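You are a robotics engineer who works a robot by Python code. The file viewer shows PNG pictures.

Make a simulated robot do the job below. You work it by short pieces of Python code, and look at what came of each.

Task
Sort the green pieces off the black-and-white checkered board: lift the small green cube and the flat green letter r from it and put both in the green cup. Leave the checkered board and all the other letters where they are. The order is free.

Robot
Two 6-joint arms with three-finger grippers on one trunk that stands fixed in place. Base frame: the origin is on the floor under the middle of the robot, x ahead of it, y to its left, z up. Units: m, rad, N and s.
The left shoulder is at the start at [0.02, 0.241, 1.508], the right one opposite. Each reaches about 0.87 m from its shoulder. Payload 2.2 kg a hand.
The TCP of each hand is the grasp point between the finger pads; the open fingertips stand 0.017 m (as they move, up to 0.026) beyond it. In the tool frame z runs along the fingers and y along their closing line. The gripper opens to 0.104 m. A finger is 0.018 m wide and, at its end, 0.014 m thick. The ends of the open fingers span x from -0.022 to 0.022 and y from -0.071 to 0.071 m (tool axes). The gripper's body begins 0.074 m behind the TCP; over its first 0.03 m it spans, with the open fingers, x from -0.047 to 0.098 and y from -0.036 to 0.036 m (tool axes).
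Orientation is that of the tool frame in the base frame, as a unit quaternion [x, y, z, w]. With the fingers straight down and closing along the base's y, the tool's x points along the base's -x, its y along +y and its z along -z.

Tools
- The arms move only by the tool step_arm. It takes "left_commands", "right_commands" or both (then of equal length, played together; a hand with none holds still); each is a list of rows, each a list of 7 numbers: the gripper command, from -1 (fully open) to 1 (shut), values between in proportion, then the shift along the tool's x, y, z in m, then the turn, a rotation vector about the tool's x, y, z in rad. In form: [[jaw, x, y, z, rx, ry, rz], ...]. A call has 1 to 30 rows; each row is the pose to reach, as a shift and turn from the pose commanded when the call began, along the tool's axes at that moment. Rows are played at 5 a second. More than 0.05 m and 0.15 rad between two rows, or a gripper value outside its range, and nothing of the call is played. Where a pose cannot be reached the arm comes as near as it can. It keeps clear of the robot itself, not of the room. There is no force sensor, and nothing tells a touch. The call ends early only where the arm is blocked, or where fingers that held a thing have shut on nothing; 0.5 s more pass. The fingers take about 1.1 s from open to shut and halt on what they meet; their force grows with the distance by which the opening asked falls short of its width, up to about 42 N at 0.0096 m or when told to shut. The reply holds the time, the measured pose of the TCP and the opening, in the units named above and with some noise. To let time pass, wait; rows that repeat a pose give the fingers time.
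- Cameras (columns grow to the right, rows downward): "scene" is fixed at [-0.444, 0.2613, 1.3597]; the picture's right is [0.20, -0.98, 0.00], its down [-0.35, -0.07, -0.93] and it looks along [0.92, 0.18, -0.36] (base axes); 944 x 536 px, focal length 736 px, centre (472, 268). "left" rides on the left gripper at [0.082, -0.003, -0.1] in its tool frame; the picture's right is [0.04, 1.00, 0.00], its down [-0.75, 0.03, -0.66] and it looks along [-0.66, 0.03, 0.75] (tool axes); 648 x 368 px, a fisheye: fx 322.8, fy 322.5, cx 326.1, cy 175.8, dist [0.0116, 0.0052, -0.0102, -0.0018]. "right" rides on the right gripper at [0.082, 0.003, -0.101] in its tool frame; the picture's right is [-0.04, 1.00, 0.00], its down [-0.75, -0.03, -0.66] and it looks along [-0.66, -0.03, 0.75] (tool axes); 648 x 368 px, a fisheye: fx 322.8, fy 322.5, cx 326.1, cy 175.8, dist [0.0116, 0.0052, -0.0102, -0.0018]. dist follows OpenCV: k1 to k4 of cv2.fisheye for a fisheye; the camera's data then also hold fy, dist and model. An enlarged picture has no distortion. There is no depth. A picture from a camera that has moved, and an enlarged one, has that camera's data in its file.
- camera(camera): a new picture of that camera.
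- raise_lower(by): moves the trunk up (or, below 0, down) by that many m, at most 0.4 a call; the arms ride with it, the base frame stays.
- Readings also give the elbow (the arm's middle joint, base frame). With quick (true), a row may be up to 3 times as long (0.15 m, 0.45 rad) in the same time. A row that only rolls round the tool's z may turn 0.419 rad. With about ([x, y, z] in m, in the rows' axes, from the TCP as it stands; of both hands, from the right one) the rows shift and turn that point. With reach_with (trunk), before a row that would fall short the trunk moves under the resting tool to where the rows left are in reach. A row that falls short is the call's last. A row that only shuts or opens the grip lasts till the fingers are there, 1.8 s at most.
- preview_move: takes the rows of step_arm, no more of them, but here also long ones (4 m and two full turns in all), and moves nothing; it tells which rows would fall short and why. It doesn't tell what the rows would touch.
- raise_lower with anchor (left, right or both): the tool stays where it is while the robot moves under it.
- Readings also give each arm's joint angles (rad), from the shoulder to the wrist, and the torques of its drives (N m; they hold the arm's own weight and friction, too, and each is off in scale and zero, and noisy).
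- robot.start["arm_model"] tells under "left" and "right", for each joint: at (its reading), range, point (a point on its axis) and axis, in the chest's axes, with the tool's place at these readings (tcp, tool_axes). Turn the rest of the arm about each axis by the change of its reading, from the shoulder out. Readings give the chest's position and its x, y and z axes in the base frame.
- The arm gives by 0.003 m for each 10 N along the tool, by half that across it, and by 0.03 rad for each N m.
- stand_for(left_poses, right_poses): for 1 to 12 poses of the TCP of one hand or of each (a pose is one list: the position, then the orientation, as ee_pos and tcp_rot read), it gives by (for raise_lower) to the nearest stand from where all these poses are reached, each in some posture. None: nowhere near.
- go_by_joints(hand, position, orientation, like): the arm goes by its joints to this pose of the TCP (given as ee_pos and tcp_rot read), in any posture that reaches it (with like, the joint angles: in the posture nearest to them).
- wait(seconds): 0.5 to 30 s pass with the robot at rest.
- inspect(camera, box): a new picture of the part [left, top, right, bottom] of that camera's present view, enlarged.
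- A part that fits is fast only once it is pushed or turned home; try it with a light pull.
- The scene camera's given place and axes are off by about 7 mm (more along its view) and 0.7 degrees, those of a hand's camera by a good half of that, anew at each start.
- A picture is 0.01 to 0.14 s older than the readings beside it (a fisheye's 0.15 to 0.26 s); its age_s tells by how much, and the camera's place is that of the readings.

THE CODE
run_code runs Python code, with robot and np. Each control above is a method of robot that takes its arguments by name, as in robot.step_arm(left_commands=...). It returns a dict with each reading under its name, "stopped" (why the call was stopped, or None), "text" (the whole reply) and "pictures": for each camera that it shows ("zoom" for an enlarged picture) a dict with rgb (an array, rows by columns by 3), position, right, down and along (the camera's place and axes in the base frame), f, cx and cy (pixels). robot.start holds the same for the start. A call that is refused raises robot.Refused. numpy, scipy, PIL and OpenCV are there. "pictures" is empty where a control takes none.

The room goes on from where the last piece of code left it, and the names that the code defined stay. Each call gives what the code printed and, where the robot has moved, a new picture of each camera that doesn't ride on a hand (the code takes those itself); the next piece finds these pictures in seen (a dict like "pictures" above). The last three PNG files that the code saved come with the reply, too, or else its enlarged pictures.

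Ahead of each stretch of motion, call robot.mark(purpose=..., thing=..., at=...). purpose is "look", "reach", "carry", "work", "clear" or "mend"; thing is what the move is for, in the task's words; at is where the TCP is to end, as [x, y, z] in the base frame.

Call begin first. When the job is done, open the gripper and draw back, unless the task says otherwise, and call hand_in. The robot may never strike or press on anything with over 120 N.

Request:
begin()

```text
The code runs in /workdir/runs/start0.
time_s: 0.0
left_ee_pos: [0.3389, 0.44, 1.1786]
left_tcp_rot: [0.0, 1.0, -0.001, 0.0]
left_finger_gap: 0.104
left_joint angles: [-0.061, 1.117, 0.0, 2.059, 1.136, -1.723, 0.44]
left_joint torques: [7.69, 12.5, 1.15, 2.59, -0.09, -0.02, -0.11]
left_elbow: [0.0404, 0.5508, 1.3535]
right_ee_pos: [0.5151, -0.2404, 1.1165]
right_tcp_rot: [0.0, 1.0, 0.0, 0.0]
right_finger_gap: 0.1042
right_joint angles: [0.511, 0.0, 0.0, 1.494, 0.0, -2.005, 0.0]
right_joint torques: [17.15, 0.73, -0.01, 7.35, -0.1, 0.07, -0.05]
right_elbow: [0.2122, -0.2432, 1.2263]
trunk travel left (down, up): [-0.7, 0.042]
chest position: [0.0014, 0.0007, 1.5078]
chest axes: [[1.0, 0.0, -0.0008], [0.0, 1.0, -0.0002], [0.0008, 0.0002, 1.0]]
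at 0 s; pictures: scene
```

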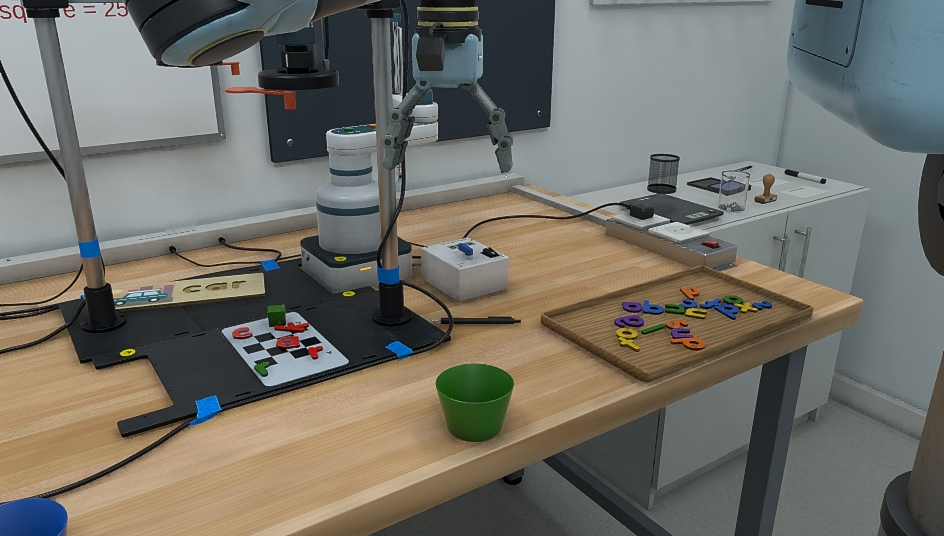

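```python
from PIL import Image
import json
print({k:v for k,v in robot.start.items() if k not in('pictures','text')})
def save(p,n): Image.fromarray(p['rgb']).save(n)
r=robot.inspect(camera='scene',box=[200,280,380,400]); save(r['pictures']['zoom'],'z1.png')
print({k:v for k,v in r['pictures']['zoom'].items() if k!='rgb'})
z1=r['pictures']['zoom']
l=robot.camera(camera='left'); save(l['pictures']['left'],'l.png')
rr=robot.camera(camera='right'); save(rr['pictures']['right'],'r.png')
print({k:v for k,v in l['pictures']['left'].items() if k!='rgb'})
```

```text
{'stopped': None, 'time_s': 0.0, 'left_ee_pos': [0.3389, 0.44, 1.1786], 'left_tcp_rot': [0.0, 1.0, -0.001, 0.0], 'left_finger_gap': 0.104, 'left_joint angles': [-0.061, 1.117, 0.0, 2.059, 1.136, -1.723, 0.44], 'left_joint torques': [7.69, 12.5, 1.15, 2.59, -0.09, -0.02, -0.11], 'left_elbow': [0.0404, 0.5508, 1.3535], 'right_ee_pos': [0.5151, -0.2404, 1.1165], 'right_tcp_rot': [0.0, 1.0, 0.0, 0.0], 'right_finger_gap': 0.1042, 'right_joint angles': [0.511, 0.0, 0.0, 1.494, 0.0, -2.005, 0.0], 'right_joint torques': [17.15, 0.73, -0.01, 7.35, -0.1, 0.07, -0.05], 'right_elbow': [0.2122, -0.2432, 1.2263], 'trunk travel left (down, up)': [-0.7, 0.042], 'chest position': [0.0014, 0.0007, 1.5078], 'chest axes': [[1.0, 0.0, -0.0008], [0.0, 1.0, -0.0002], [0.0008, 0.0002, 1.0]], 'arm_model': {'left': {'at': [-0.06144, 1.11614, 0.0, 2.05862, 1.13569, -1.72229, 0.43982], 'range': [[-1.15192, 2.96706], [-0.40143, 2.56563], [0.0, 0.0], [0.03491, 2.51327], [-2.86234, 2.86234], [-2.00713, 2.00713], [-3.00197, 3.00197]], 'point': [[0.0195, 0.17, 0.0003], [0.0195, 0.2409, 0.0003], [0.0168, 0.3335, -0.0448], [0.0407, 0.5493, -0.152], [0.1449, 0.5308, -0.1492], [0.3375, 0.44, -0.1166], [0.3375, 0.4401, -0.1716]], 'axis': [[0.0, -1.0,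 -0.0002], [0.9981, 0.0, -0.0611], [0.0, 0.0, 0.0], [-0.0549, -0.439, -0.8968], [-0.8942, 0.4212, -0.1515], [-0.426, -0.9047, -0.001], [-0.001, -0.0007, 1.0]], 'slides': [False, False, False, False, False, False, False], 'tcp': [0.3377, 0.4402, -0.3288], 'tool_axes': [[-1.0, 0.0002, -0.001], [0.0002, 1.0, 0.0007], [0.001, 0.0007, -1.0]]}, 'right': {'at': [0.51208, 0.0, 0.0, 1.4933, 0.0, -2.00486, 0.0], 'range': [[-1.15192, 2.96706], [-0.40143, 2.56563], [0.0, 0.0], [0.03491, 2.51327], [-2.86234, 2.86234], [-2.00713, 2.00713], [-3.00197, 3.00197]], 'point': [[0.0195, -0.1705, 0.0002], [0.0195, -0.2414, 0.0002], [0.07, -0.2414, -0.0895], [0.2143, -0.2414, -0.284], [0.319, -0.2414, -0.2689], [0.5144, -0.2414, -0.1781], [0.5145, -0.2414, -0.2331]], 'axis': [[0.0, -1.0, -0.0002], [-0.8716, 0.0001, -0.4902], [0.0, 0.0, 0.0], [0.0, -1.0, -0.0001], [0.9069, -0.0001, 0.4213], [0.0, -1.0, -0.0001], [0.0008, 0.0001, -1.0]], 'slides': [False, False, False, False, False, False, False], 'tcp': [0.5146, -0.2414, -0.3903], 'tool_axes': [[-1.0, 0.0001, -0.0008], [0.0001, 1.0, 0.0001], [0.0008, 0.0001, -1.0]]}}}
{'position': array([-0.444 ,  0.2613,  1.3597]), 'right': array([ 0.1956, -0.9807,  0.    ]), 'down': array([-0.3525, -0.0703, -0.9332]), 'along': array([ 0.9152,  0.1825, -0.3594]), 'f': 3288.9, 'cx': 1284.9, 'cy': -53.6, 'age_s': 0.072}
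{'position': array([0.2552, 0.4367, 1.2777]), 'right': array([-4.080e-02,  9.992e-01, -4.000e-04]), 'down': array([0.754 , 0.031 , 0.6561]), 'along': array([ 0.6556,  0.0265, -0.7547]), 'f': 322.8, 'cx': 326.1, 'cy': 175.8, 'fy': 322.5, 'dist': array([ 0.0116,  0.0052, -0.0102, -0.0018]), 'model': 'fisheye', 'age_s': 0.172}
at 0 s; pictures: z1.png, l.png, r.png
```

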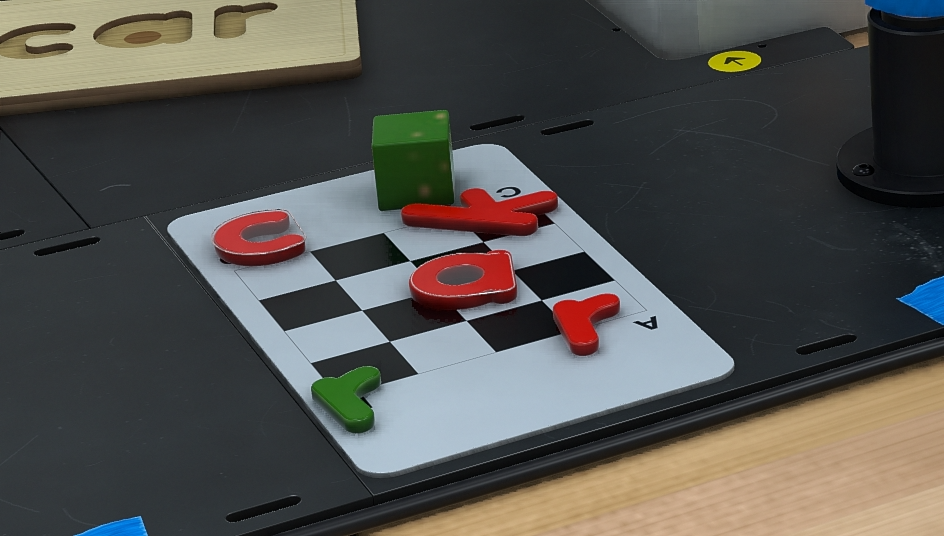

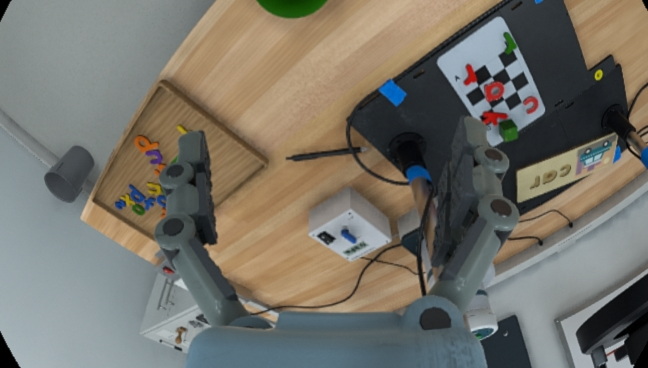

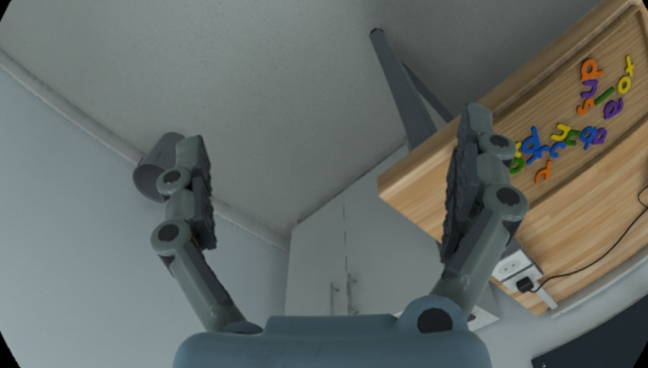

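```python
L0=l['pictures']['left']
r=robot.inspect(camera='left',box=[420,10,580,160]); zl=r['pictures']['zoom']; save(zl,'z2.png')
print({k:v for k,v in zl.items() if k!='rgb'}, zl['rgb'].shape)
r=robot.inspect(camera='scene',box=[400,340,560,450]); zc=r['pictures']['zoom']; save(zc,'z3.png')
print({k:v for k,v in zc.items() if k!='rgb'}, zc['rgb'].shape)
r=robot.inspect(camera='scene',box=[0,0,560,340]); zs=r['pictures']['zoom']; save(zs,'z4.png')
print({k:v for k,v in zs.items() if k!='rgb'}, zs['rgb'].shape)
S0=robot.start['pictures']['scene']
```

```text
{'position': array([0.2552, 0.4367, 1.2777]), 'right': array([-4.080e-02,  9.992e-01, -4.000e-04]), 'down': array([0.754 , 0.031 , 0.6561]), 'along': array([ 0.6556,  0.0265, -0.7547]), 'f': 779.0, 'cx': -233.3, 'cy': 631.5, 'age_s': 0.172} (648, 648, 3)
{'position': array([-0.444 ,  0.2613,  1.3597]), 'right': array([ 0.1956, -0.9807,  0.    ]), 'down': array([-0.3525, -0.0703, -0.9332]), 'along': array([ 0.9152,  0.1825, -0.3594]), 'f': 3587.9, 'cx': 433.0, 'cy': -350.8, 'age_s': 0.072} (536, 944, 3)
{'position': array([-0.444 ,  0.2613,  1.3597]), 'right': array([ 0.1956, -0.9807,  0.    ]), 'down': array([-0.3525, -0.0703, -0.9332]), 'along': array([ 0.9152,  0.1825, -0.3594]), 'f': 1160.8, 'cx': 744.1, 'cy': 422.5, 'age_s': 0.072} (536, 944, 3)
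at 0 s; pictures: z2.png, z3.png, z4.png
```

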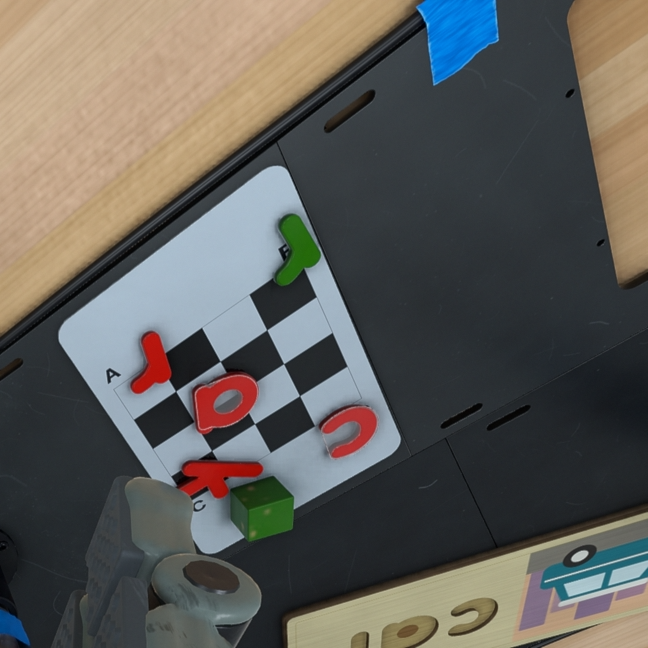

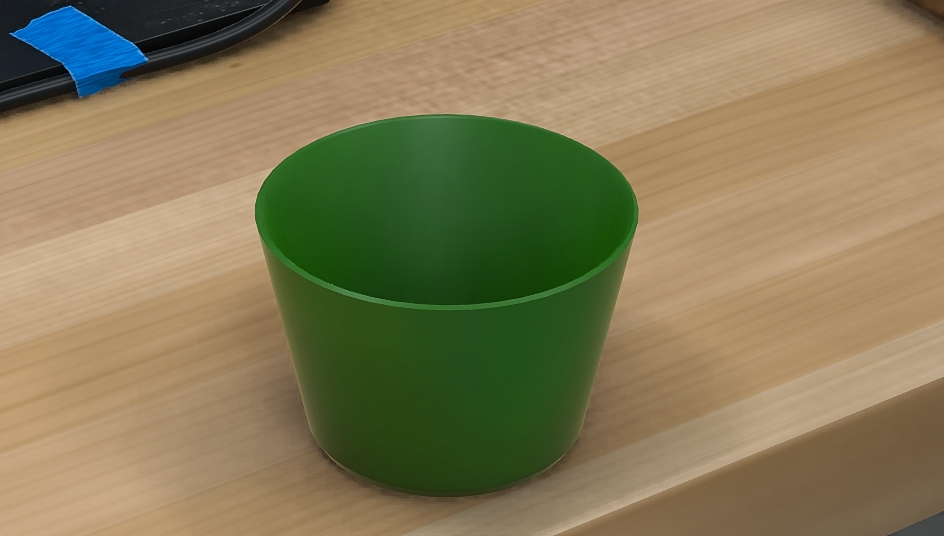

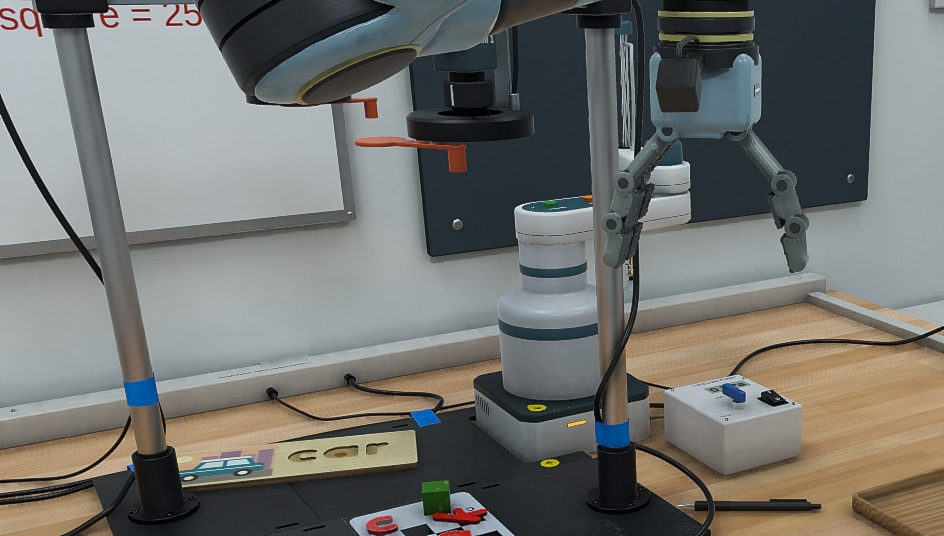

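```python
import cv2
np.set_printoptions(precision=4,suppress=True)
def ray(p,u,v):
    if p.get('model')=='fisheye':
        K=np.array([[p['f'],0,p['cx']],[0,p['fy'],p['cy']],[0,0,1]])
        x,y=cv2.fisheye.undistortPoints(np.array([[[u,v]]],float),K,np.array(p['dist'],float))[0,0]
    else:
        x=(u-p['cx'])/p['f']; y=(v-p['cy'])/p['f']
    d=x*np.array(p['right'])+y*np.array(p['down'])+np.array(p['along'])
    return np.array(p['position']),d/np.linalg.norm(d)
def proj(p,X):
    X=np.array(X)-p['position']; c=np.array([X@p['right'],X@p['down'],X@p['along']])
    if p.get('model')=='fisheye':
        r=np.hypot(c[0],c[1]); th=np.arctan2(r,c[2]); k=p['dist']
        td=th*(1+k[0]*th**2+k[1]*th**4+k[2]*th**6+k[3]*th**8)
        return np.array([p['cx']+p['f']*td*c[0]/r,p['cy']+p['fy']*td*c[1]/r])
    return np.array([p['cx']+p['f']*c[0]/c[2],p['cy']+p['f']*c[1]/c[2]])
def tri(*obs):
    A=np.zeros((3,3));b=np.zeros(3);rs=[ray(*o) for o in obs]
    for o,d in rs:
        M=np.eye(3)-np.outer(d,d);A+=M;b+=M@o
    X=np.linalg.solve(A,b)
    return X,[round(float(np.linalg.norm(np.cross(X-o,d))),4) for o,d in rs]
def onz(p,u,v,z):
    o,d=ray(p,u,v);return o+d*(z-o[2])/d[2]
pairs={'g(3,0)':((417,373),(250,295)),'g(2,0)':((496,351),(203,328)),'g(3,1)':((388,341),(268,329)),'g(4,1)':((311,362),(316,297)),
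'g(3,2)':((361,310),(285,365)),'g(4,2)':((284,331),(332,333)),'g(4,3)':((259,300),(347,367)),'g(3,3)':((336,281),(301,398)),'g(3,4)':((312,252),(315,427)),'g(2,4)':((385,234),(272,455))}
for k,(a,b) in pairs.items():
    print(k,*tri((z1,*a),(zl,*b)))
```

```text
g(3,0) [0.3722 0.687  0.8781] [0.0058, 0.0058]
g(2,0) [0.3886 0.669  0.8793] [0.0053, 0.0053]
g(3,1) [0.3882 0.7038 0.8786] [0.0062, 0.0062]
g(4,1) [0.3721 0.7213 0.8777] [0.0064, 0.0064]
g(3,2) [0.4066 0.7219 0.878 ] [0.0062, 0.0062]
g(4,2) [0.3895 0.7391 0.8772] [0.0066, 0.0066]
g(4,3) [0.4068 0.7564 0.8773] [0.0067, 0.0067]
g(3,3) [0.4245 0.7395 0.8775] [0.006, 0.006]
g(3,4) [0.4407 0.7557 0.878 ] [0.0063, 0.0063]
g(2,4) [0.4585 0.739  0.8781] [0.0058, 0.0058]
at 0 s; pictures: none, as the robot has not moved
```

```python
zb=0.878
print('cube top corners scene', [onz(z1,*p,zb+0.025) for p in [(373,116),(448,110),(452,141),(374,147)]])
print('cube bottom front', [onz(z1,*p,zb) for p in [(379,210),(454,204)]])
print('cube left top',[onz(zl,*p,zb+0.025) for p in [(249,514),(293,499),(292,529),(251,542)]])
print('cube left bottom',[onz(zl,*p,zb) for p in [(231,490),(273,476),(233,520)]])
print('r', [onz(zl,*p,zb+0.005) for p in [(291,217),(313,264),(281,281)]],[onz(z1,*p,zb+0.005) for p in [(362,422),(318,383),(375,371)]])
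print('post R base',tri((S0,391,317),(L0,407,147)), onz(S0,391,317,zb))
print('post L base',onz(S0,103,324,zb), tri((S0,103,324),(L0,613,117)))
print('post R tape',tri((S0,389,275),(L0,418,174)))
print('cup bottom front',onz(zc,447,496,zb-0.006), onz(zc,312,437,zb-0.006),onz(zc,582,437,zb-0.006))
for h in (0.06,0.07,0.08):
    print(h,[onz(zc,*p,zb-0.006+h) for p in [(255,212),(638,212),(447,114),(447,310)]])
r=robot.inspect(camera='left',box=[380,150,648,368]); z5=r['pictures']['zoom']; save(z5,'z5.png')
r=robot.inspect(camera='scene',box=[150,0,450,170]); z6=r['pictures']['zoom']; save(z6,'z6.png')
r=robot.inspect(camera='left',box=[220,0,380,100]); z7=r['pictures']['zoom']; save(z7,'z7.png')
```

```text
cube top corners scene [array([0.5005, 0.7665, 0.903 ]), array([0.5102, 0.7436, 0.903 ]), array([0.4866, 0.7313, 0.903 ]), array([0.477 , 0.7548, 0.903 ])]
cube bottom front [array([0.4802, 0.7572, 0.878 ]), array([0.4895, 0.7344, 0.878 ])]
cube left top [array([0.4819, 0.7177, 0.903 ]), array([0.4713, 0.7378, 0.903 ]), array([0.4908, 0.7468, 0.903 ]), array([0.5005, 0.7274, 0.903 ])]
cube left bottom [array([0.4812, 0.7186, 0.878 ]), array([0.4711, 0.7389, 0.878 ]), array([0.5016, 0.7287, 0.878 ])]
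r [array([0.3363, 0.6807, 0.883 ]), array([0.3558, 0.7009, 0.883 ]), array([0.364 , 0.6894, 0.883 ])] [array([0.3364, 0.6929, 0.883 ]), array([0.3559, 0.7165, 0.883 ]), array([0.3662, 0.7031, 0.883 ])]
post R base (array([0.5306, 0.576 , 0.8874]), [0.0051, 0.0051]) [0.5505 0.5878 0.878 ]
post L base [0.4406 1.0097 0.878 ] (array([0.4393, 1.0029, 0.8724]), [0.0084, 0.0084])
post R tape (array([0.5239, 0.575 , 0.9586]), [0.0042, 0.0042])
cup bottom front [0.2567 0.3977 0.872 ] [0.2744 0.4343 0.872 ] [0.2871 0.3705 0.872 ]
0.06 [array([0.2749, 0.4474, 0.932 ]), array([0.2926, 0.3589, 0.932 ]), array([0.331 , 0.4123, 0.932 ]), array([0.2411, 0.3947, 0.932 ])]
0.07 [array([0.2581, 0.4431, 0.942 ]), array([0.2754, 0.3566, 0.942 ]), array([0.3129, 0.4088, 0.942 ]), array([0.2251, 0.3916, 0.942 ])]
0.08 [array([0.2413, 0.4387, 0.952 ]), array([0.2582, 0.3544, 0.952 ]), array([0.2948, 0.4052, 0.952 ]), array([0.2091, 0.3885, 0.952 ])]
at 0 s; pictures: z5.png, z6.png, z7.png
```

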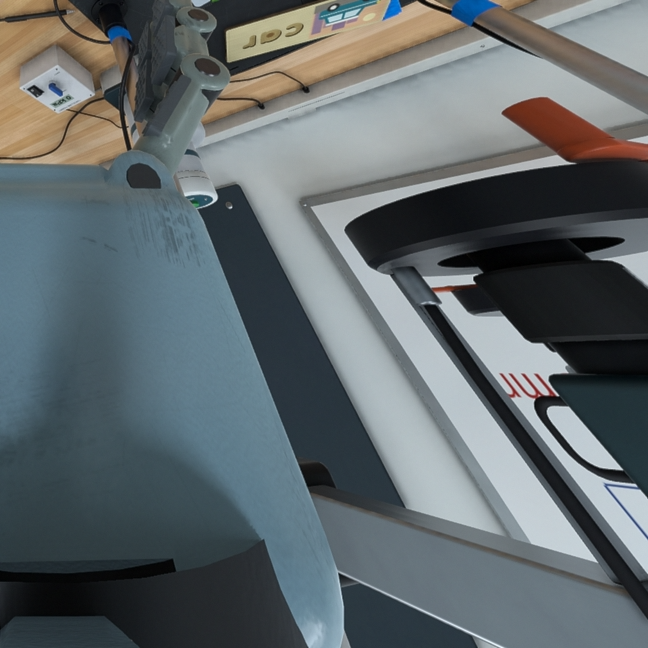

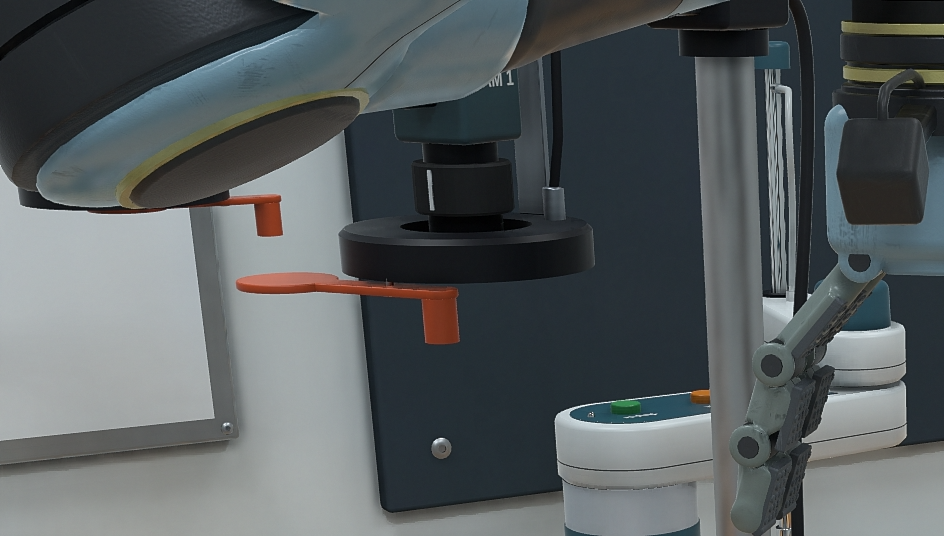

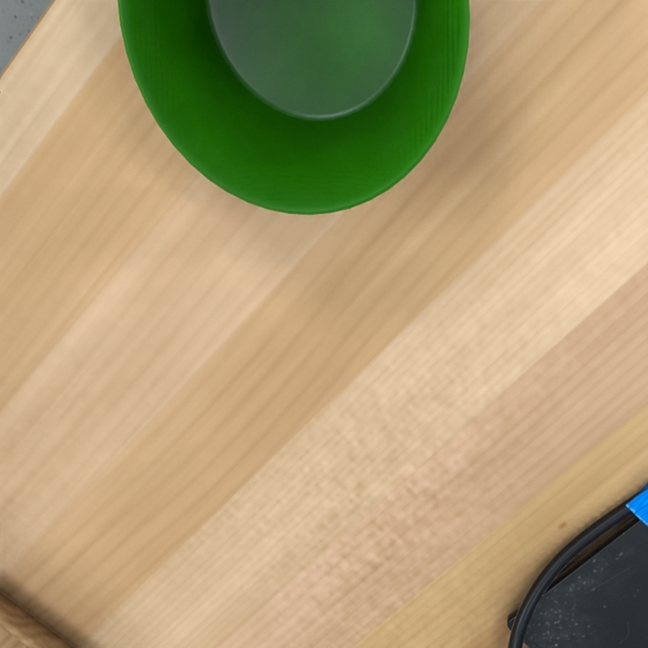

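```python
print({k:v for k,v in z5.items() if k!='rgb'})
print('conn top',tri((z6,553,188),(z5,430,303)))
print('conn bot',tri((z6,554,218),(z5,402,271)))
print('ring centre top',tri((z6,466,226),(z5,532,252)))
print('orange cap',tri((z6,287,283),(z5,535,112)))
r=robot.inspect(camera='left',box=[548,230,648,368]); z8=r['pictures']['zoom']; save(z8,'z8.png')
r=robot.inspect(camera='left',box=[560,60,648,260]); z9=r['pictures']['zoom']; save(z9,'z9.png')
r=robot.inspect(camera='right',box=[500,200,648,368]); z10=r['pictures']['zoom']; save(z10,'z10.png')
```

```text
{'position': array([0.2552, 0.4367, 1.2777]), 'right': array([-0.0408,  0.9992, -0.0004]), 'down': array([0.754 , 0.031 , 0.6561]), 'along': array([ 0.6556,  0.0265, -0.7547]), 'f': 285.7, 'cx': 35.1, 'cy': 35.1, 'age_s': 0.172}
conn top (array([0.4139, 0.6106, 1.2682]), [0.0075, 0.0075])
conn bot (array([0.4149, 0.6108, 1.2573]), [0.0073, 0.0073])
ring centre top (array([0.3816, 0.6319, 1.2572]), [0.0075, 0.0075])
orange cap (array([0.3614, 0.6875, 1.222 ]), [0.0245, 0.0245])
at 0 s; pictures: z8.png, z9.png, z10.png
```

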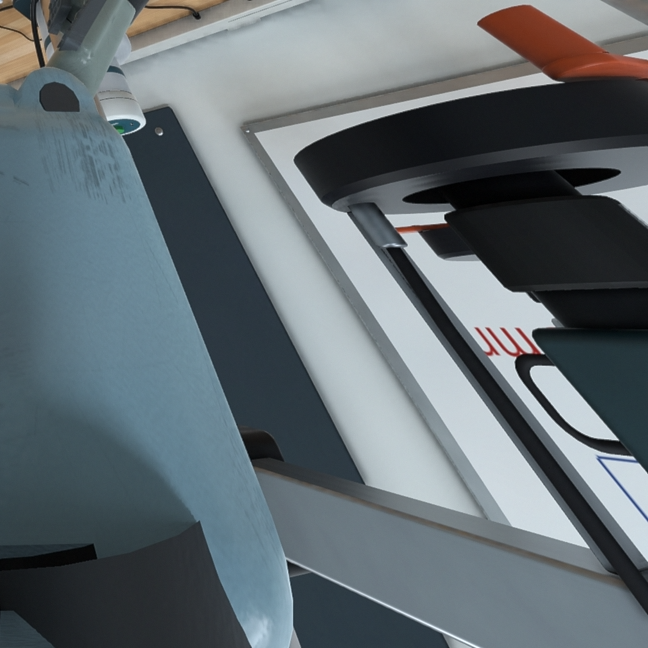

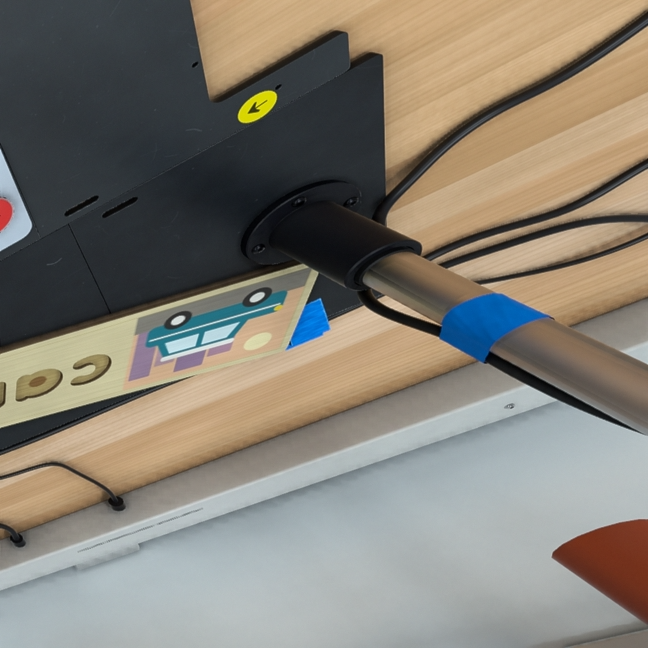

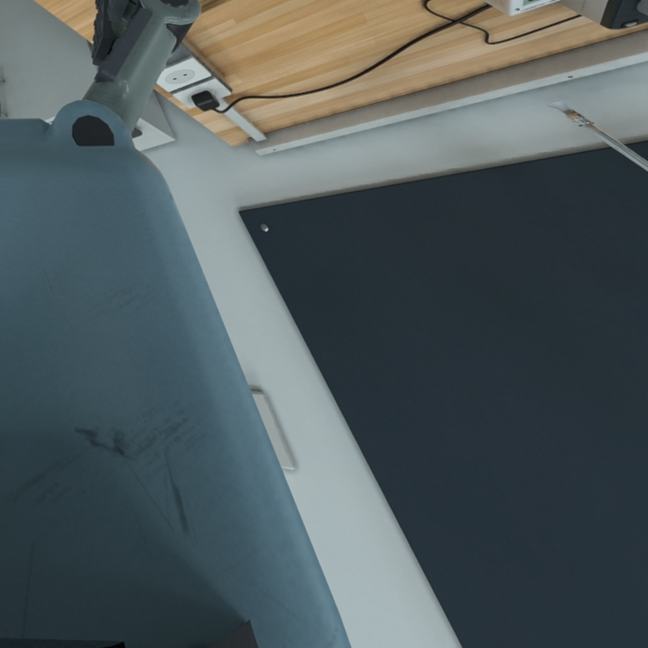

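```python
from scipy.spatial.transform import Rotation as Rot
from scipy.optimize import least_squares
print('knob bottom',tri((z6,441,343),(z5,523,105)))
print('knob top',tri((z6,440,297),(z5,590,152)))
print('ring2 ', tri((z6,225,200),(z5,455,291)))
zt=0.872
for n,p in {'corner':(862,299),'edge1':(640,393),'edge2':(260,535),'back':(520,185)}.items(): print(n,onz(S0,*p,zt))
print('ring R', 128/z6['f']*((np.array([0.3816,0.6319,1.25])-S0['position'])@S0['along']))
AM=robot.start['arm_model']['left']
def fk_chest(q,AM=AM):
    R=np.eye(3);t=np.zeros(3);pts=[]
    for i in range(7):
        p=np.array(AM['point'][i]);a=np.array(AM['axis'][i])
        pts.append(R@p+t)
        if np.linalg.norm(a)>0:
            Ri=Rot.from_rotvec(a/np.linalg.norm(a)*(q[i]-AM['at'][i])).as_matrix()
            t=R@(p-Ri@p)+t;R=R@Ri
    return R@np.array(AM['tcp'])+t, R@np.array(AM['tool_axes']).T, np.array(pts)
C0=np.array(robot.start['chest position'])
idx=[0,1,3,4,5,6]
lo=np.array(AM['range'])[idx,0];hi=np.array(AM['range'])[idx,1]
def ik(P,R,dz,q0):
    C=C0+[0,0,dz]
    def full(x):
        q=np.zeros(7);q[idx]=x;return q
    def f(x):
        p,Rm,_=fk_chest(full(x));return np.r_[(p+C-P),0.2*Rot.from_matrix(Rm@R.T).as_rotvec()]
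    s=least_squares(f,np.clip(np.array(q0)[idx],lo+1e-4,hi-1e-4),bounds=(lo,hi))
    q=full(s.x);return q,np.linalg.norm(s.fun),fk_chest(q)[2]+C
Rdown=np.diag([-1.,1,-1])
def ori(yaw,tilt=0,side=0):
    # yaw about base z (deg); tilt: fingers lean towards the yawed +x ; side: fingers lean to yawed +y
    return Rot.from_euler('z',yaw,degrees=True).as_matrix()@Rot.from_euler('y',-tilt,degrees=True).as_matrix()@Rot.from_euler('x',side,degrees=True).as_matrix()@Rdown
q0=np.array(AM['at'])
for name,P,R in [('cube',[0.486,0.735,0.897],ori(24,t)) for t in (0,15,25,35)]+[('r',[0.349,0.695,0.897],ori(46,t)) for t in (0,10)]+[('cup',[0.27,0.40,0.95],ori(20,0))]:
    pose=list(P)+list(Rot.from_matrix(R).as_quat())
    print(name,R[:,2],robot.stand_for(left_poses=[pose])['text'])
    for dz in (0,-0.1,-0.2,-0.3,-0.4):
        q,e,pts=ik(np.array(P),R,dz,q0)
        print('   ',dz,round(e,4),q.round(2),'elbow',pts[3].round(3),'wrist',pts[5].round(3))
```

```text
knob bottom (array([0.3367, 0.6231, 1.2219]), [0.0075, 0.0075])
knob top (array([0.3384, 0.6238, 1.2385]), [0.0066, 0.0066])
ring2  (array([0.6044, 0.8547, 1.2401]), [0.0084, 0.0084])
corner [ 0.7841 -0.1545  0.872 ]
edge1 [0.4036 0.2112 0.872 ]
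edge2 [0.0669 0.5684 0.872 ]
back [1.4125 0.504  0.872 ]
ring R 0.047656095986189036
cube [ 0.  0. -1.] by: None
    0 0.0963 [ 0.7   0.66  0.    0.18  0.54 -0.8  -0.32] elbow [0.219 0.451 1.319] wrist [0.401 0.645 1.145]
    -0.1 0.0576 [ 0.85  0.72  0.    0.18  0.47 -1.03 -0.34] elbow [0.235 0.468 1.26 ] wrist [0.432 0.677 1.124]
    -0.2 0.031 [ 1.03  0.77  0.    0.18  0.37 -1.26 -0.36] elbow [0.247 0.481 1.207] wrist [0.456 0.703 1.114]
    -0.3 0.0155 [ 1.23  0.81  0.    0.18  0.24 -1.46 -0.37] elbow [0.255 0.49  1.157] wrist [0.471 0.719 1.11 ]
    -0.4 0.0104 [ 1.44  0.82  0.    0.18  0.09 -1.63 -0.39] elbow [0.257 0.492 1.109] wrist [0.476 0.724 1.109]
cube [ 0.2364  0.1053 -0.9659] by: -0.5
    0 0.0713 [ 0.65  0.66  0.    0.18  0.7  -0.62 -0.41] elbow [0.209 0.452 1.31 ] wrist [0.382 0.646 1.127]
    -0.1 0.028 [ 0.8   0.73  0.    0.18  0.64 -0.86 -0.43] elbow [0.225 0.471 1.252] wrist [0.413 0.684 1.107]
    -0.2 0.0 [ 0.87  0.81  0.    0.34  0.58 -1.17 -0.37] elbow [0.222 0.49  1.179] wrist [0.436 0.713 1.102]
    -0.3 0.0 [ 0.77  0.91  0.    0.75  0.66 -1.47 -0.21] elbow [0.189 0.513 1.078] wrist [0.436 0.713 1.102]
    -0.4 0.0 [ 0.92  0.95  0.    0.84  0.61 -1.68 -0.19] elbow [0.198 0.521 1.012] wrist [0.436 0.713 1.102]
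cube [ 0.3861  0.1719 -0.9063] by: -0.5
    0 0.0585 [ 0.61  0.66  0.    0.18  0.87 -0.49 -0.53] elbow [0.201 0.451 1.302] wrist [0.367 0.644 1.112]
    -0.1 0.0111 [ 0.75  0.74  0.    0.18  0.8  -0.73 -0.53] elbow [0.216 0.473 1.243] wrist [0.396 0.687 1.091]
    -0.2 0.0 [ 0.51  0.88  0.    0.76  0.82 -1.08 -0.2 ] elbow [0.154 0.506 1.132] wrist [0.404 0.699 1.089]
    -0.3 0.0 [ 0.49  1.01  0.    1.    0.88 -1.28 -0.06] elbow [0.134 0.533 1.062] wrist [0.404 0.699 1.089]
    -0.4 0.0 [ 0.64  1.08  0.    1.09  0.87 -1.49 -0.03] elbow [0.141 0.545 0.997] wrist [0.404 0.699 1.089]
cube [ 0.524   0.2333 -0.8192] by: -0.3
    0 0.0499 [ 0.56  0.65  0.    0.18  1.14 -0.37 -0.75] elbow [0.192 0.449 1.293] wrist [0.351 0.641 1.094]
    -0.1 0.0 [ 0.58  0.75  0.    0.36  1.01 -0.62 -0.57] elbow [0.183 0.476 1.214] wrist [0.375 0.686 1.071]
    -0.2 0.0 [ 0.29  0.93  0.    0.95  0.94 -0.86 -0.09] elbow [0.109 0.517 1.121] wrist [0.375 0.685 1.071]
    -0.3 0.0 [ 0.24  1.11  0.    1.17  1.02 -1.02  0.07] elbow [0.087 0.55  1.068] wrist [0.375 0.685 1.071]
    -0.4 0.0 [ 0.33  1.25  0.    1.26  1.09 -1.18  0.13] elbow [0.085 0.567 1.014] wrist [0.375 0.685 1.071]
r [ 0.  0. -1.] by: -0.3
    0 0.0187 [ 0.56  0.72  0.    0.18  0.71 -0.95 -0.06] elbow [0.184 0.467 1.305] wrist [0.335 0.675 1.117]
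    -0.1 0.0 [ 0.29  0.87  0.    0.77  0.86 -1.33  0.2 ] elbow [0.113 0.505 1.205] wrist [0.349 0.695 1.109]
    -0.2 0.0 [ 0.13  1.08  0.    1.1   1.08 -1.48  0.39] elbow [0.072 0.545 1.153] wrist [0.349 0.695 1.109]
    -0.3 0.0 [ 0.04  1.33  0.    1.27  1.33 -1.54  0.51] elbow [0.055 0.575 1.127] wrist [0.349 0.695 1.109]
    -0.4 0.0006 [ 0.    1.57  0.    1.31  1.57 -1.58  0.54] elbow [0.051 0.585 1.108] wrist [0.35  0.695 1.109]
r [ 0.1206  0.1249 -0.9848] by: -0.2
    0 0.0 [ 0.41  0.72  0.    0.37  0.77 -0.87  0.02] elbow [0.152 0.467 1.283] wrist [0.323 0.669 1.106]
    -0.1 0.0 [ 0.05  0.93  0.    1.03  0.91 -1.14  0.39] elbow [0.062 0.517 1.205] wrist [0.323 0.668 1.106]
    -0.2 0.0 [-0.15  1.22  0.    1.31  1.17 -1.19  0.58] elbow [0.034 0.564 1.187] wrist [0.323 0.668 1.106]
    -0.3 0.0126 [-0.31  1.57  0.    1.38  1.53 -1.17  0.65] elbow [0.05  0.585 1.199] wrist [0.341 0.673 1.104]
    -0.4 0.0231 [-0.    1.57  0.    1.37  1.48 -1.51  0.61] elbow [0.051 0.585 1.108] wrist [0.356 0.678 1.108]
cup [ 0.  0. -1.] by: 0.0
    0 0.0 [-0.32  0.56  0.    1.82  0.54 -1.46  0.48] elbow [-0.041  0.425  1.223] wrist [0.27  0.4   1.162]
    -0.1 0.0 [-0.36  0.84  0.    2.09  0.77 -1.57  0.73] elbow [-0.032  0.498  1.184] wrist [0.27  0.4   1.162]
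    -0.2 0.0004 [-0.53  1.57  0.    2.29  1.2  -1.18  1.14] elbow [0.047 0.585 1.293] wrist [0.27  0.4   1.162]
    -0.3 0.0197 [-0.18  1.57  0.    2.36  1.45 -1.52  1.15] elbow [0.051 0.585 1.203] wrist [0.292 0.381 1.16 ]
    -0.4 0.019 [ 0.2   1.57  0.    2.36  1.72 -1.78  1.15] elbow [0.051 0.585 1.114] wrist [0.291 0.382 1.164]
at 0 s; pictures: scene
```

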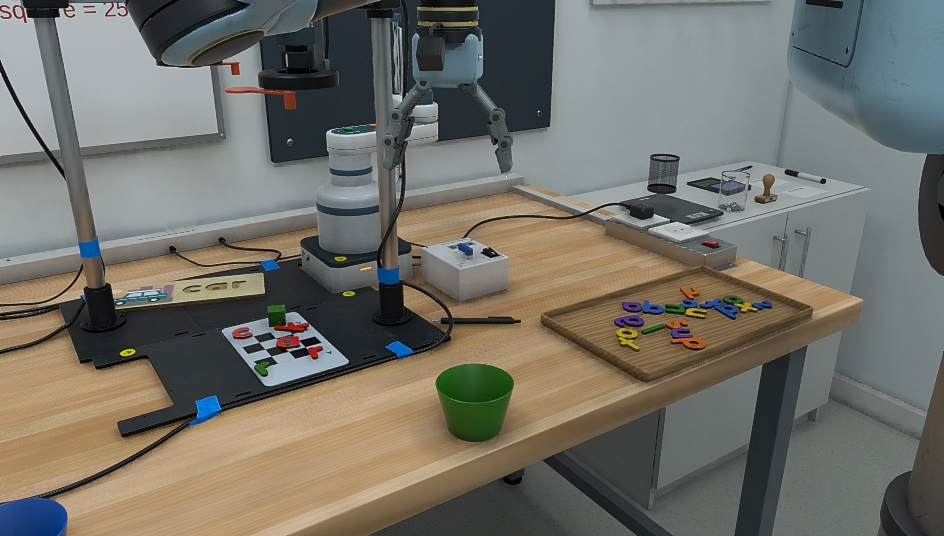

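```python
import time
qd=list(Rot.from_matrix(Rdown).as_quat())
t0=time.time()
def sf(P,R=Rdown):
    r=robot.stand_for(left_poses=[[float(v) for v in list(P)+list(Rot.from_matrix(R).as_quat())]])
    return r
r=sf([0.3,0.241,0.6]);print(r,time.time()-t0)
cur_P=np.array(robot.start['left_ee_pos']);cur_R=Rot.from_quat(robot.start['left_tcp_rot']).as_matrix()
def row(j,P,R,P0=None,R0=None):
    P0=cur_P if P0 is None else P0;R0=cur_R if R0 is None else R0
    return [float(j)]+[float(v) for v in R0.T@(np.array(P)-P0)]+[float(v) for v in Rot.from_matrix(R0.T@R).as_rotvec()]
for P,R in [([0.486,0.735,0.897],ori(24,t)) for t in (0,15,25,35)]+[([0.349,0.695,0.897],ori(46,t)) for t in (0,10)]:
    print(robot.preview_move(left_commands=[row(-1,P,R)])['text'])
print(time.time()-t0)
```

```text
{'stopped': None, 'text': 'by: -0.3', 'by': -0.3, 'pictures': {}} 0.1395261287689209
left hand would fall short: row 1 (row 1: the arm is stretched; short by 0.132 m and 0.122 rad; the last pose is in reach with the trunk moved by -0.4 m; with reach_with the robot looks for a place from which the rows are in reach)
left hand would fall short: row 1 (row 1: the arm is stretched; short by 0.096 m and 0.105 rad; the last pose is in reach with the trunk moved by -0.2 m; with reach_with the robot looks for a place from which the rows are in reach)
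left hand would fall short: row 1 (row 1: the arm is stretched; short by 0.076 m and 0.105 rad; the last pose is in reach with the trunk moved by -0.25 m; with reach_with the robot looks for a place from which the rows are in reach)
left hand would fall short: row 1 (row 1: the arm is stretched; short by 0.061 m and 0.105 rad; the last pose is in reach with the trunk moved by -0.2 m; with reach_with the robot looks for a place from which the rows are in reach)
left hand would fall short: row 1 (row 1: the arm is stretched; short by 0.028 m and 0.052 rad; the last pose is in reach with the trunk moved by -0.15 m; with reach_with the robot looks for a place from which the rows are in reach)
every row is in reach
1.331230878829956
at 0 s; pictures: scene
```

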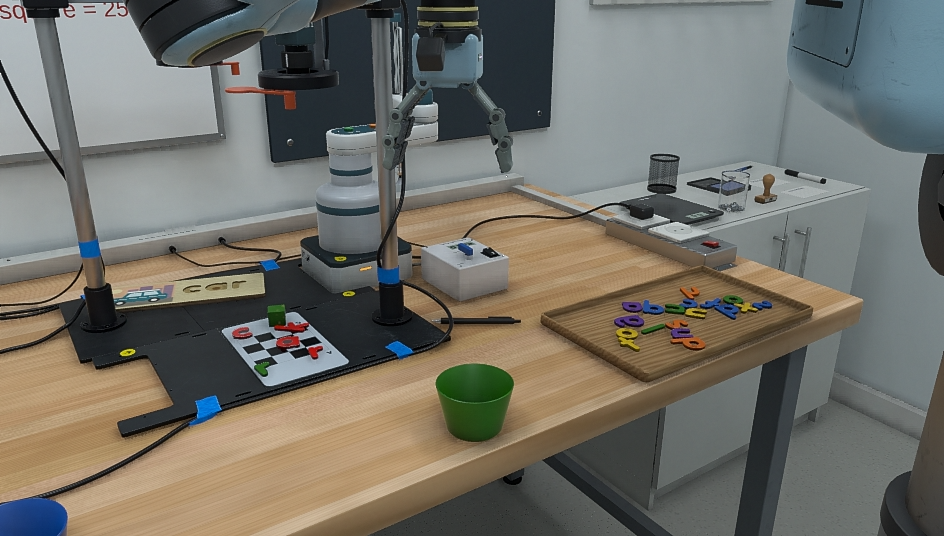

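```python
import re
def pv(P,R):
    t=robot.preview_move(left_commands=[row(-1,P,R)])['text']
    if 'every row' in t: return 0.0
    m=re.search(r'trunk moved by (-?[\d.]+) m',t)
    return float(m.group(1)) if m else (9 if 'posture' in t else None)
t0=time.time()
Rf=ori(0,45)
for zw in (1.3,1.2,1.1,1.0,0.9,0.8,0.7):
    out=[];out2=[]
    for xw in (0.4,0.5,0.55,0.6,0.65,0.7,0.75,0.8,0.9):
        P=np.array([xw,0.241,zw])+0.212*Rf[:,2]
        out.append(sf(P,Rf)['by']); out2.append(pv(P,Rf))
    print(zw,out,'\n    ',out2)
print(time.time()-t0)
```

```text
1.3 [0.0, 0.0, -0.2, -0.2, -0.2, None, None, None, None] 
     [0.0, 0.0, 0.0, 0.0, 0.0, 9, 9, 9, 9]
1.2 [0.0, -0.1, -0.2, -0.4, -0.4, None, None, None, None] 
     [0.0, 0.0, 0.0, 0.0, -0.1, -0.3, 9, 9, 9]
1.1 [-0.1, -0.2, -0.3, -0.5, -0.5, -0.6, None, None, None] 
     [0.0, 0.0, -0.1, -0.2, -0.2, -0.35, 9, 9, 9]
1.0 [-0.2, -0.3, -0.4, -0.5, -0.6, -0.6, None, None, None] 
     [0.0, -0.15, -0.2, -0.3, -0.4, -0.4, -0.55, 9, 9]
0.9 [-0.3, -0.4, -0.5, -0.5, -0.6, -0.6, None, None, None] 
     [-0.15, -0.25, -0.3, -0.35, -0.45, -0.55, -0.55, 9, 9]
0.8 [-0.4, -0.5, -0.5, -0.6, -0.6, -0.6, None, None, None] 
     [-0.25, -0.35, -0.4, -0.45, -0.5, -0.6, -0.6, 9, 9]
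0.7 [-0.4, -0.5, -0.6, -0.6, -0.6, -0.6, None, None, None] 
     [-0.35, -0.4, -0.45, -0.5, -0.55, -0.65, -0.65, 9, 9]
24.484957456588745
at 0 s; pictures: scene
```

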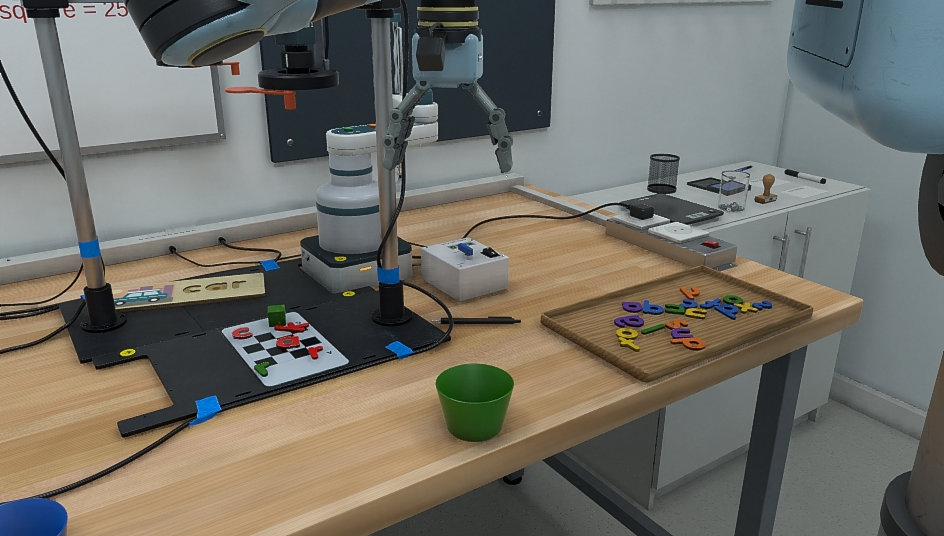

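```python
r=robot.inspect(camera='scene',box=[360,20,540,185]); g0=r['pictures']['zoom']; save(g0,'g0.png')
r=robot.inspect(camera='left',box=[130,110,270,260]); g1=r['pictures']['zoom']; save(g1,'g1.png')
r=robot.inspect(camera='left',box=[400,100,550,270]); g2=r['pictures']['zoom']; save(g2,'g2.png')
print({k:v for k,v in r.items() if k not in('pictures',)})
```

```text
{'stopped': None, 'text': '3.11 times; it has an f, cx and cy of its own', '3.11 times; it has an f, cx and cy of its own': ''}
at 0 s; pictures: g0.png, g1.png, g2.png
```

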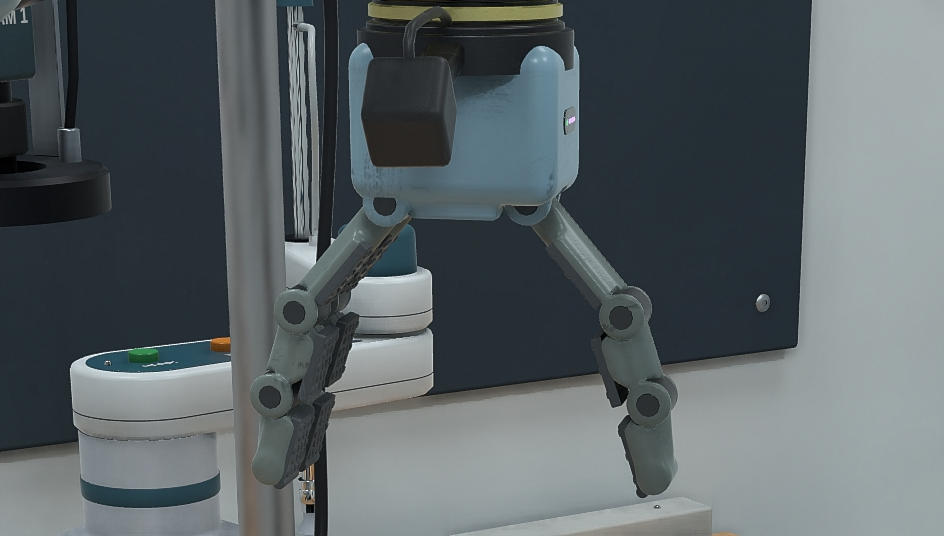

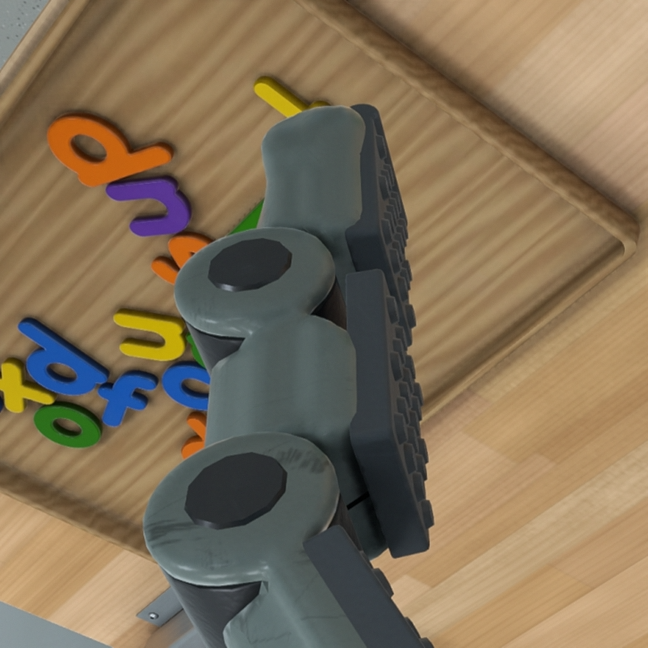

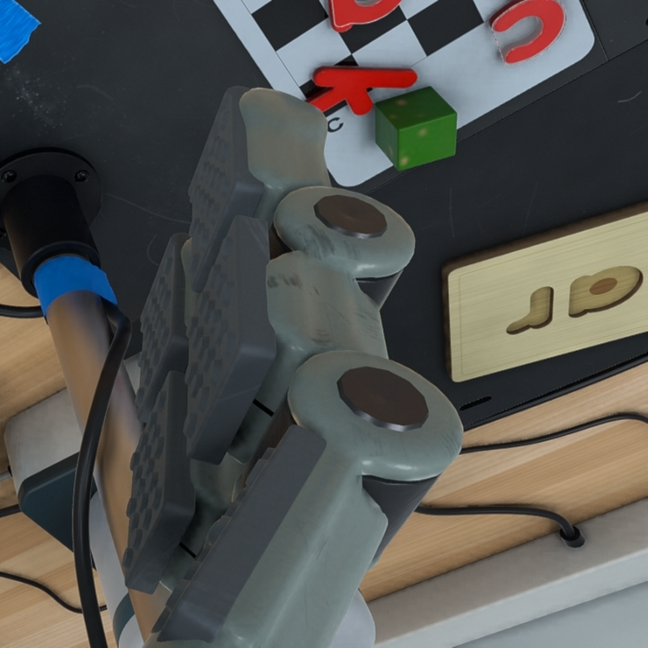

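```python
robot.mark(purpose='reach',thing='small green cube',at=[0.486,0.735,0.905])
r=robot.raise_lower(by=-0.2); print(r['text'])
st=r
L1=robot.camera(camera='left')['pictures']['left']; save(L1,'l1.png')
```

```text
time_s: 3.1
left_ee_pos: [0.3377, 0.4416, 0.9793]
left_tcp_rot: [0.0, 1.0, 0.0, -0.001]
left_finger_gap: 0.104
left_joint angles: [-0.077, 1.164, 0.0, 2.075, 1.166, -1.679, 0.463]
left_joint torques: [7.24, 12.04, 1.13, 2.71, -0.15, 0.07, -0.16]
left_elbow: [0.0405, 0.554, 1.1698]
right_ee_pos: [0.5151, -0.2407, 0.9174]
right_tcp_rot: [0.0, 1.0, 0.0, 0.0]
right_finger_gap: 0.1042
right_joint angles: [0.518, -0.002, 0.0, 1.515, -0.002, -2.014, 0.0]
right_joint torques: [16.8, 0.27, -0.08, 6.92, -0.1, 0.16, -0.04]
right_elbow: [0.2158, -0.2443, 1.0197]
trunk travel left (down, up): [-0.5, 0.242]
chest position: [0.0062, 0.0, 1.308]
chest axes: [[0.9998, 0.0, -0.02], [0.0, 1.0, -0.0001], [0.02, 0.0001, 0.9998]]
at 3 s; pictures: scene, l1.png
```

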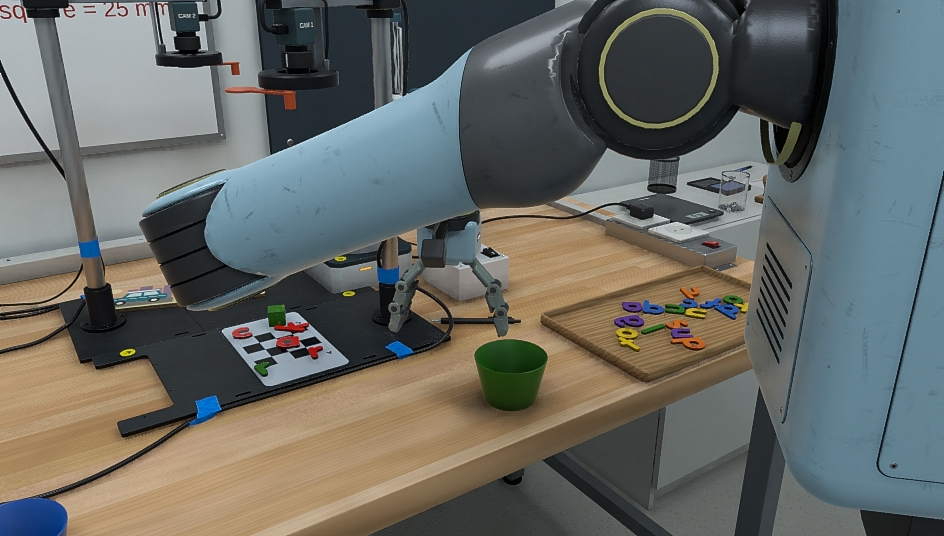

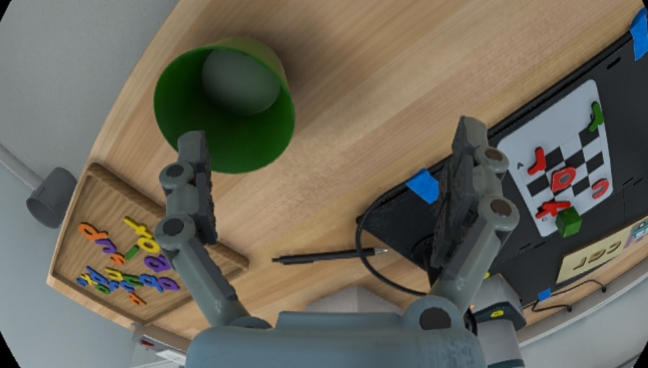

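```python
r=robot.inspect(camera='scene',box=[430,320,590,430]); zc1=r['pictures']['zoom']; save(zc1,'a.png')
r=robot.inspect(camera='left',box=[490,70,625,245]); zl1=r['pictures']['zoom']; save(zl1,'b.png')
r=robot.inspect(camera='left',box=[140,20,310,190]); zlc1=r['pictures']['zoom']; save(zlc1,'c.png')
for z in (zc1,zl1,zlc1): print({k:v for k,v in z.items() if k!='rgb'})
```

```text
{'position': array([-0.444 ,  0.2613,  1.3597]), 'right': array([ 0.1956, -0.9807,  0.    ]), 'down': array([-0.3525, -0.0703, -0.9332]), 'along': array([ 0.9152,  0.1825, -0.3594]), 'f': 3587.9, 'cx': 286.8, 'cy': -253.4, 'age_s': 0.069}
{'position': array([0.256 , 0.4374, 1.079 ]), 'right': array([-0.0407,  0.9992,  0.001 ]), 'down': array([0.7535, 0.03  , 0.6567]), 'along': array([ 0.6562,  0.0275, -0.7541]), 'f': 770.2, 'cx': -427.6, 'cy': 394.0, 'age_s': 0.17}
{'position': array([0.256 , 0.4374, 1.079 ]), 'right': array([-0.0407,  0.9992,  0.001 ]), 'down': array([0.7535, 0.03  , 0.6567]), 'along': array([ 0.6562,  0.0275, -0.7541]), 'f': 981.3, 'cx': 696.9, 'cy': 591.7, 'age_s': 0.17}
at 3 s; pictures: a.png, b.png, c.png
```

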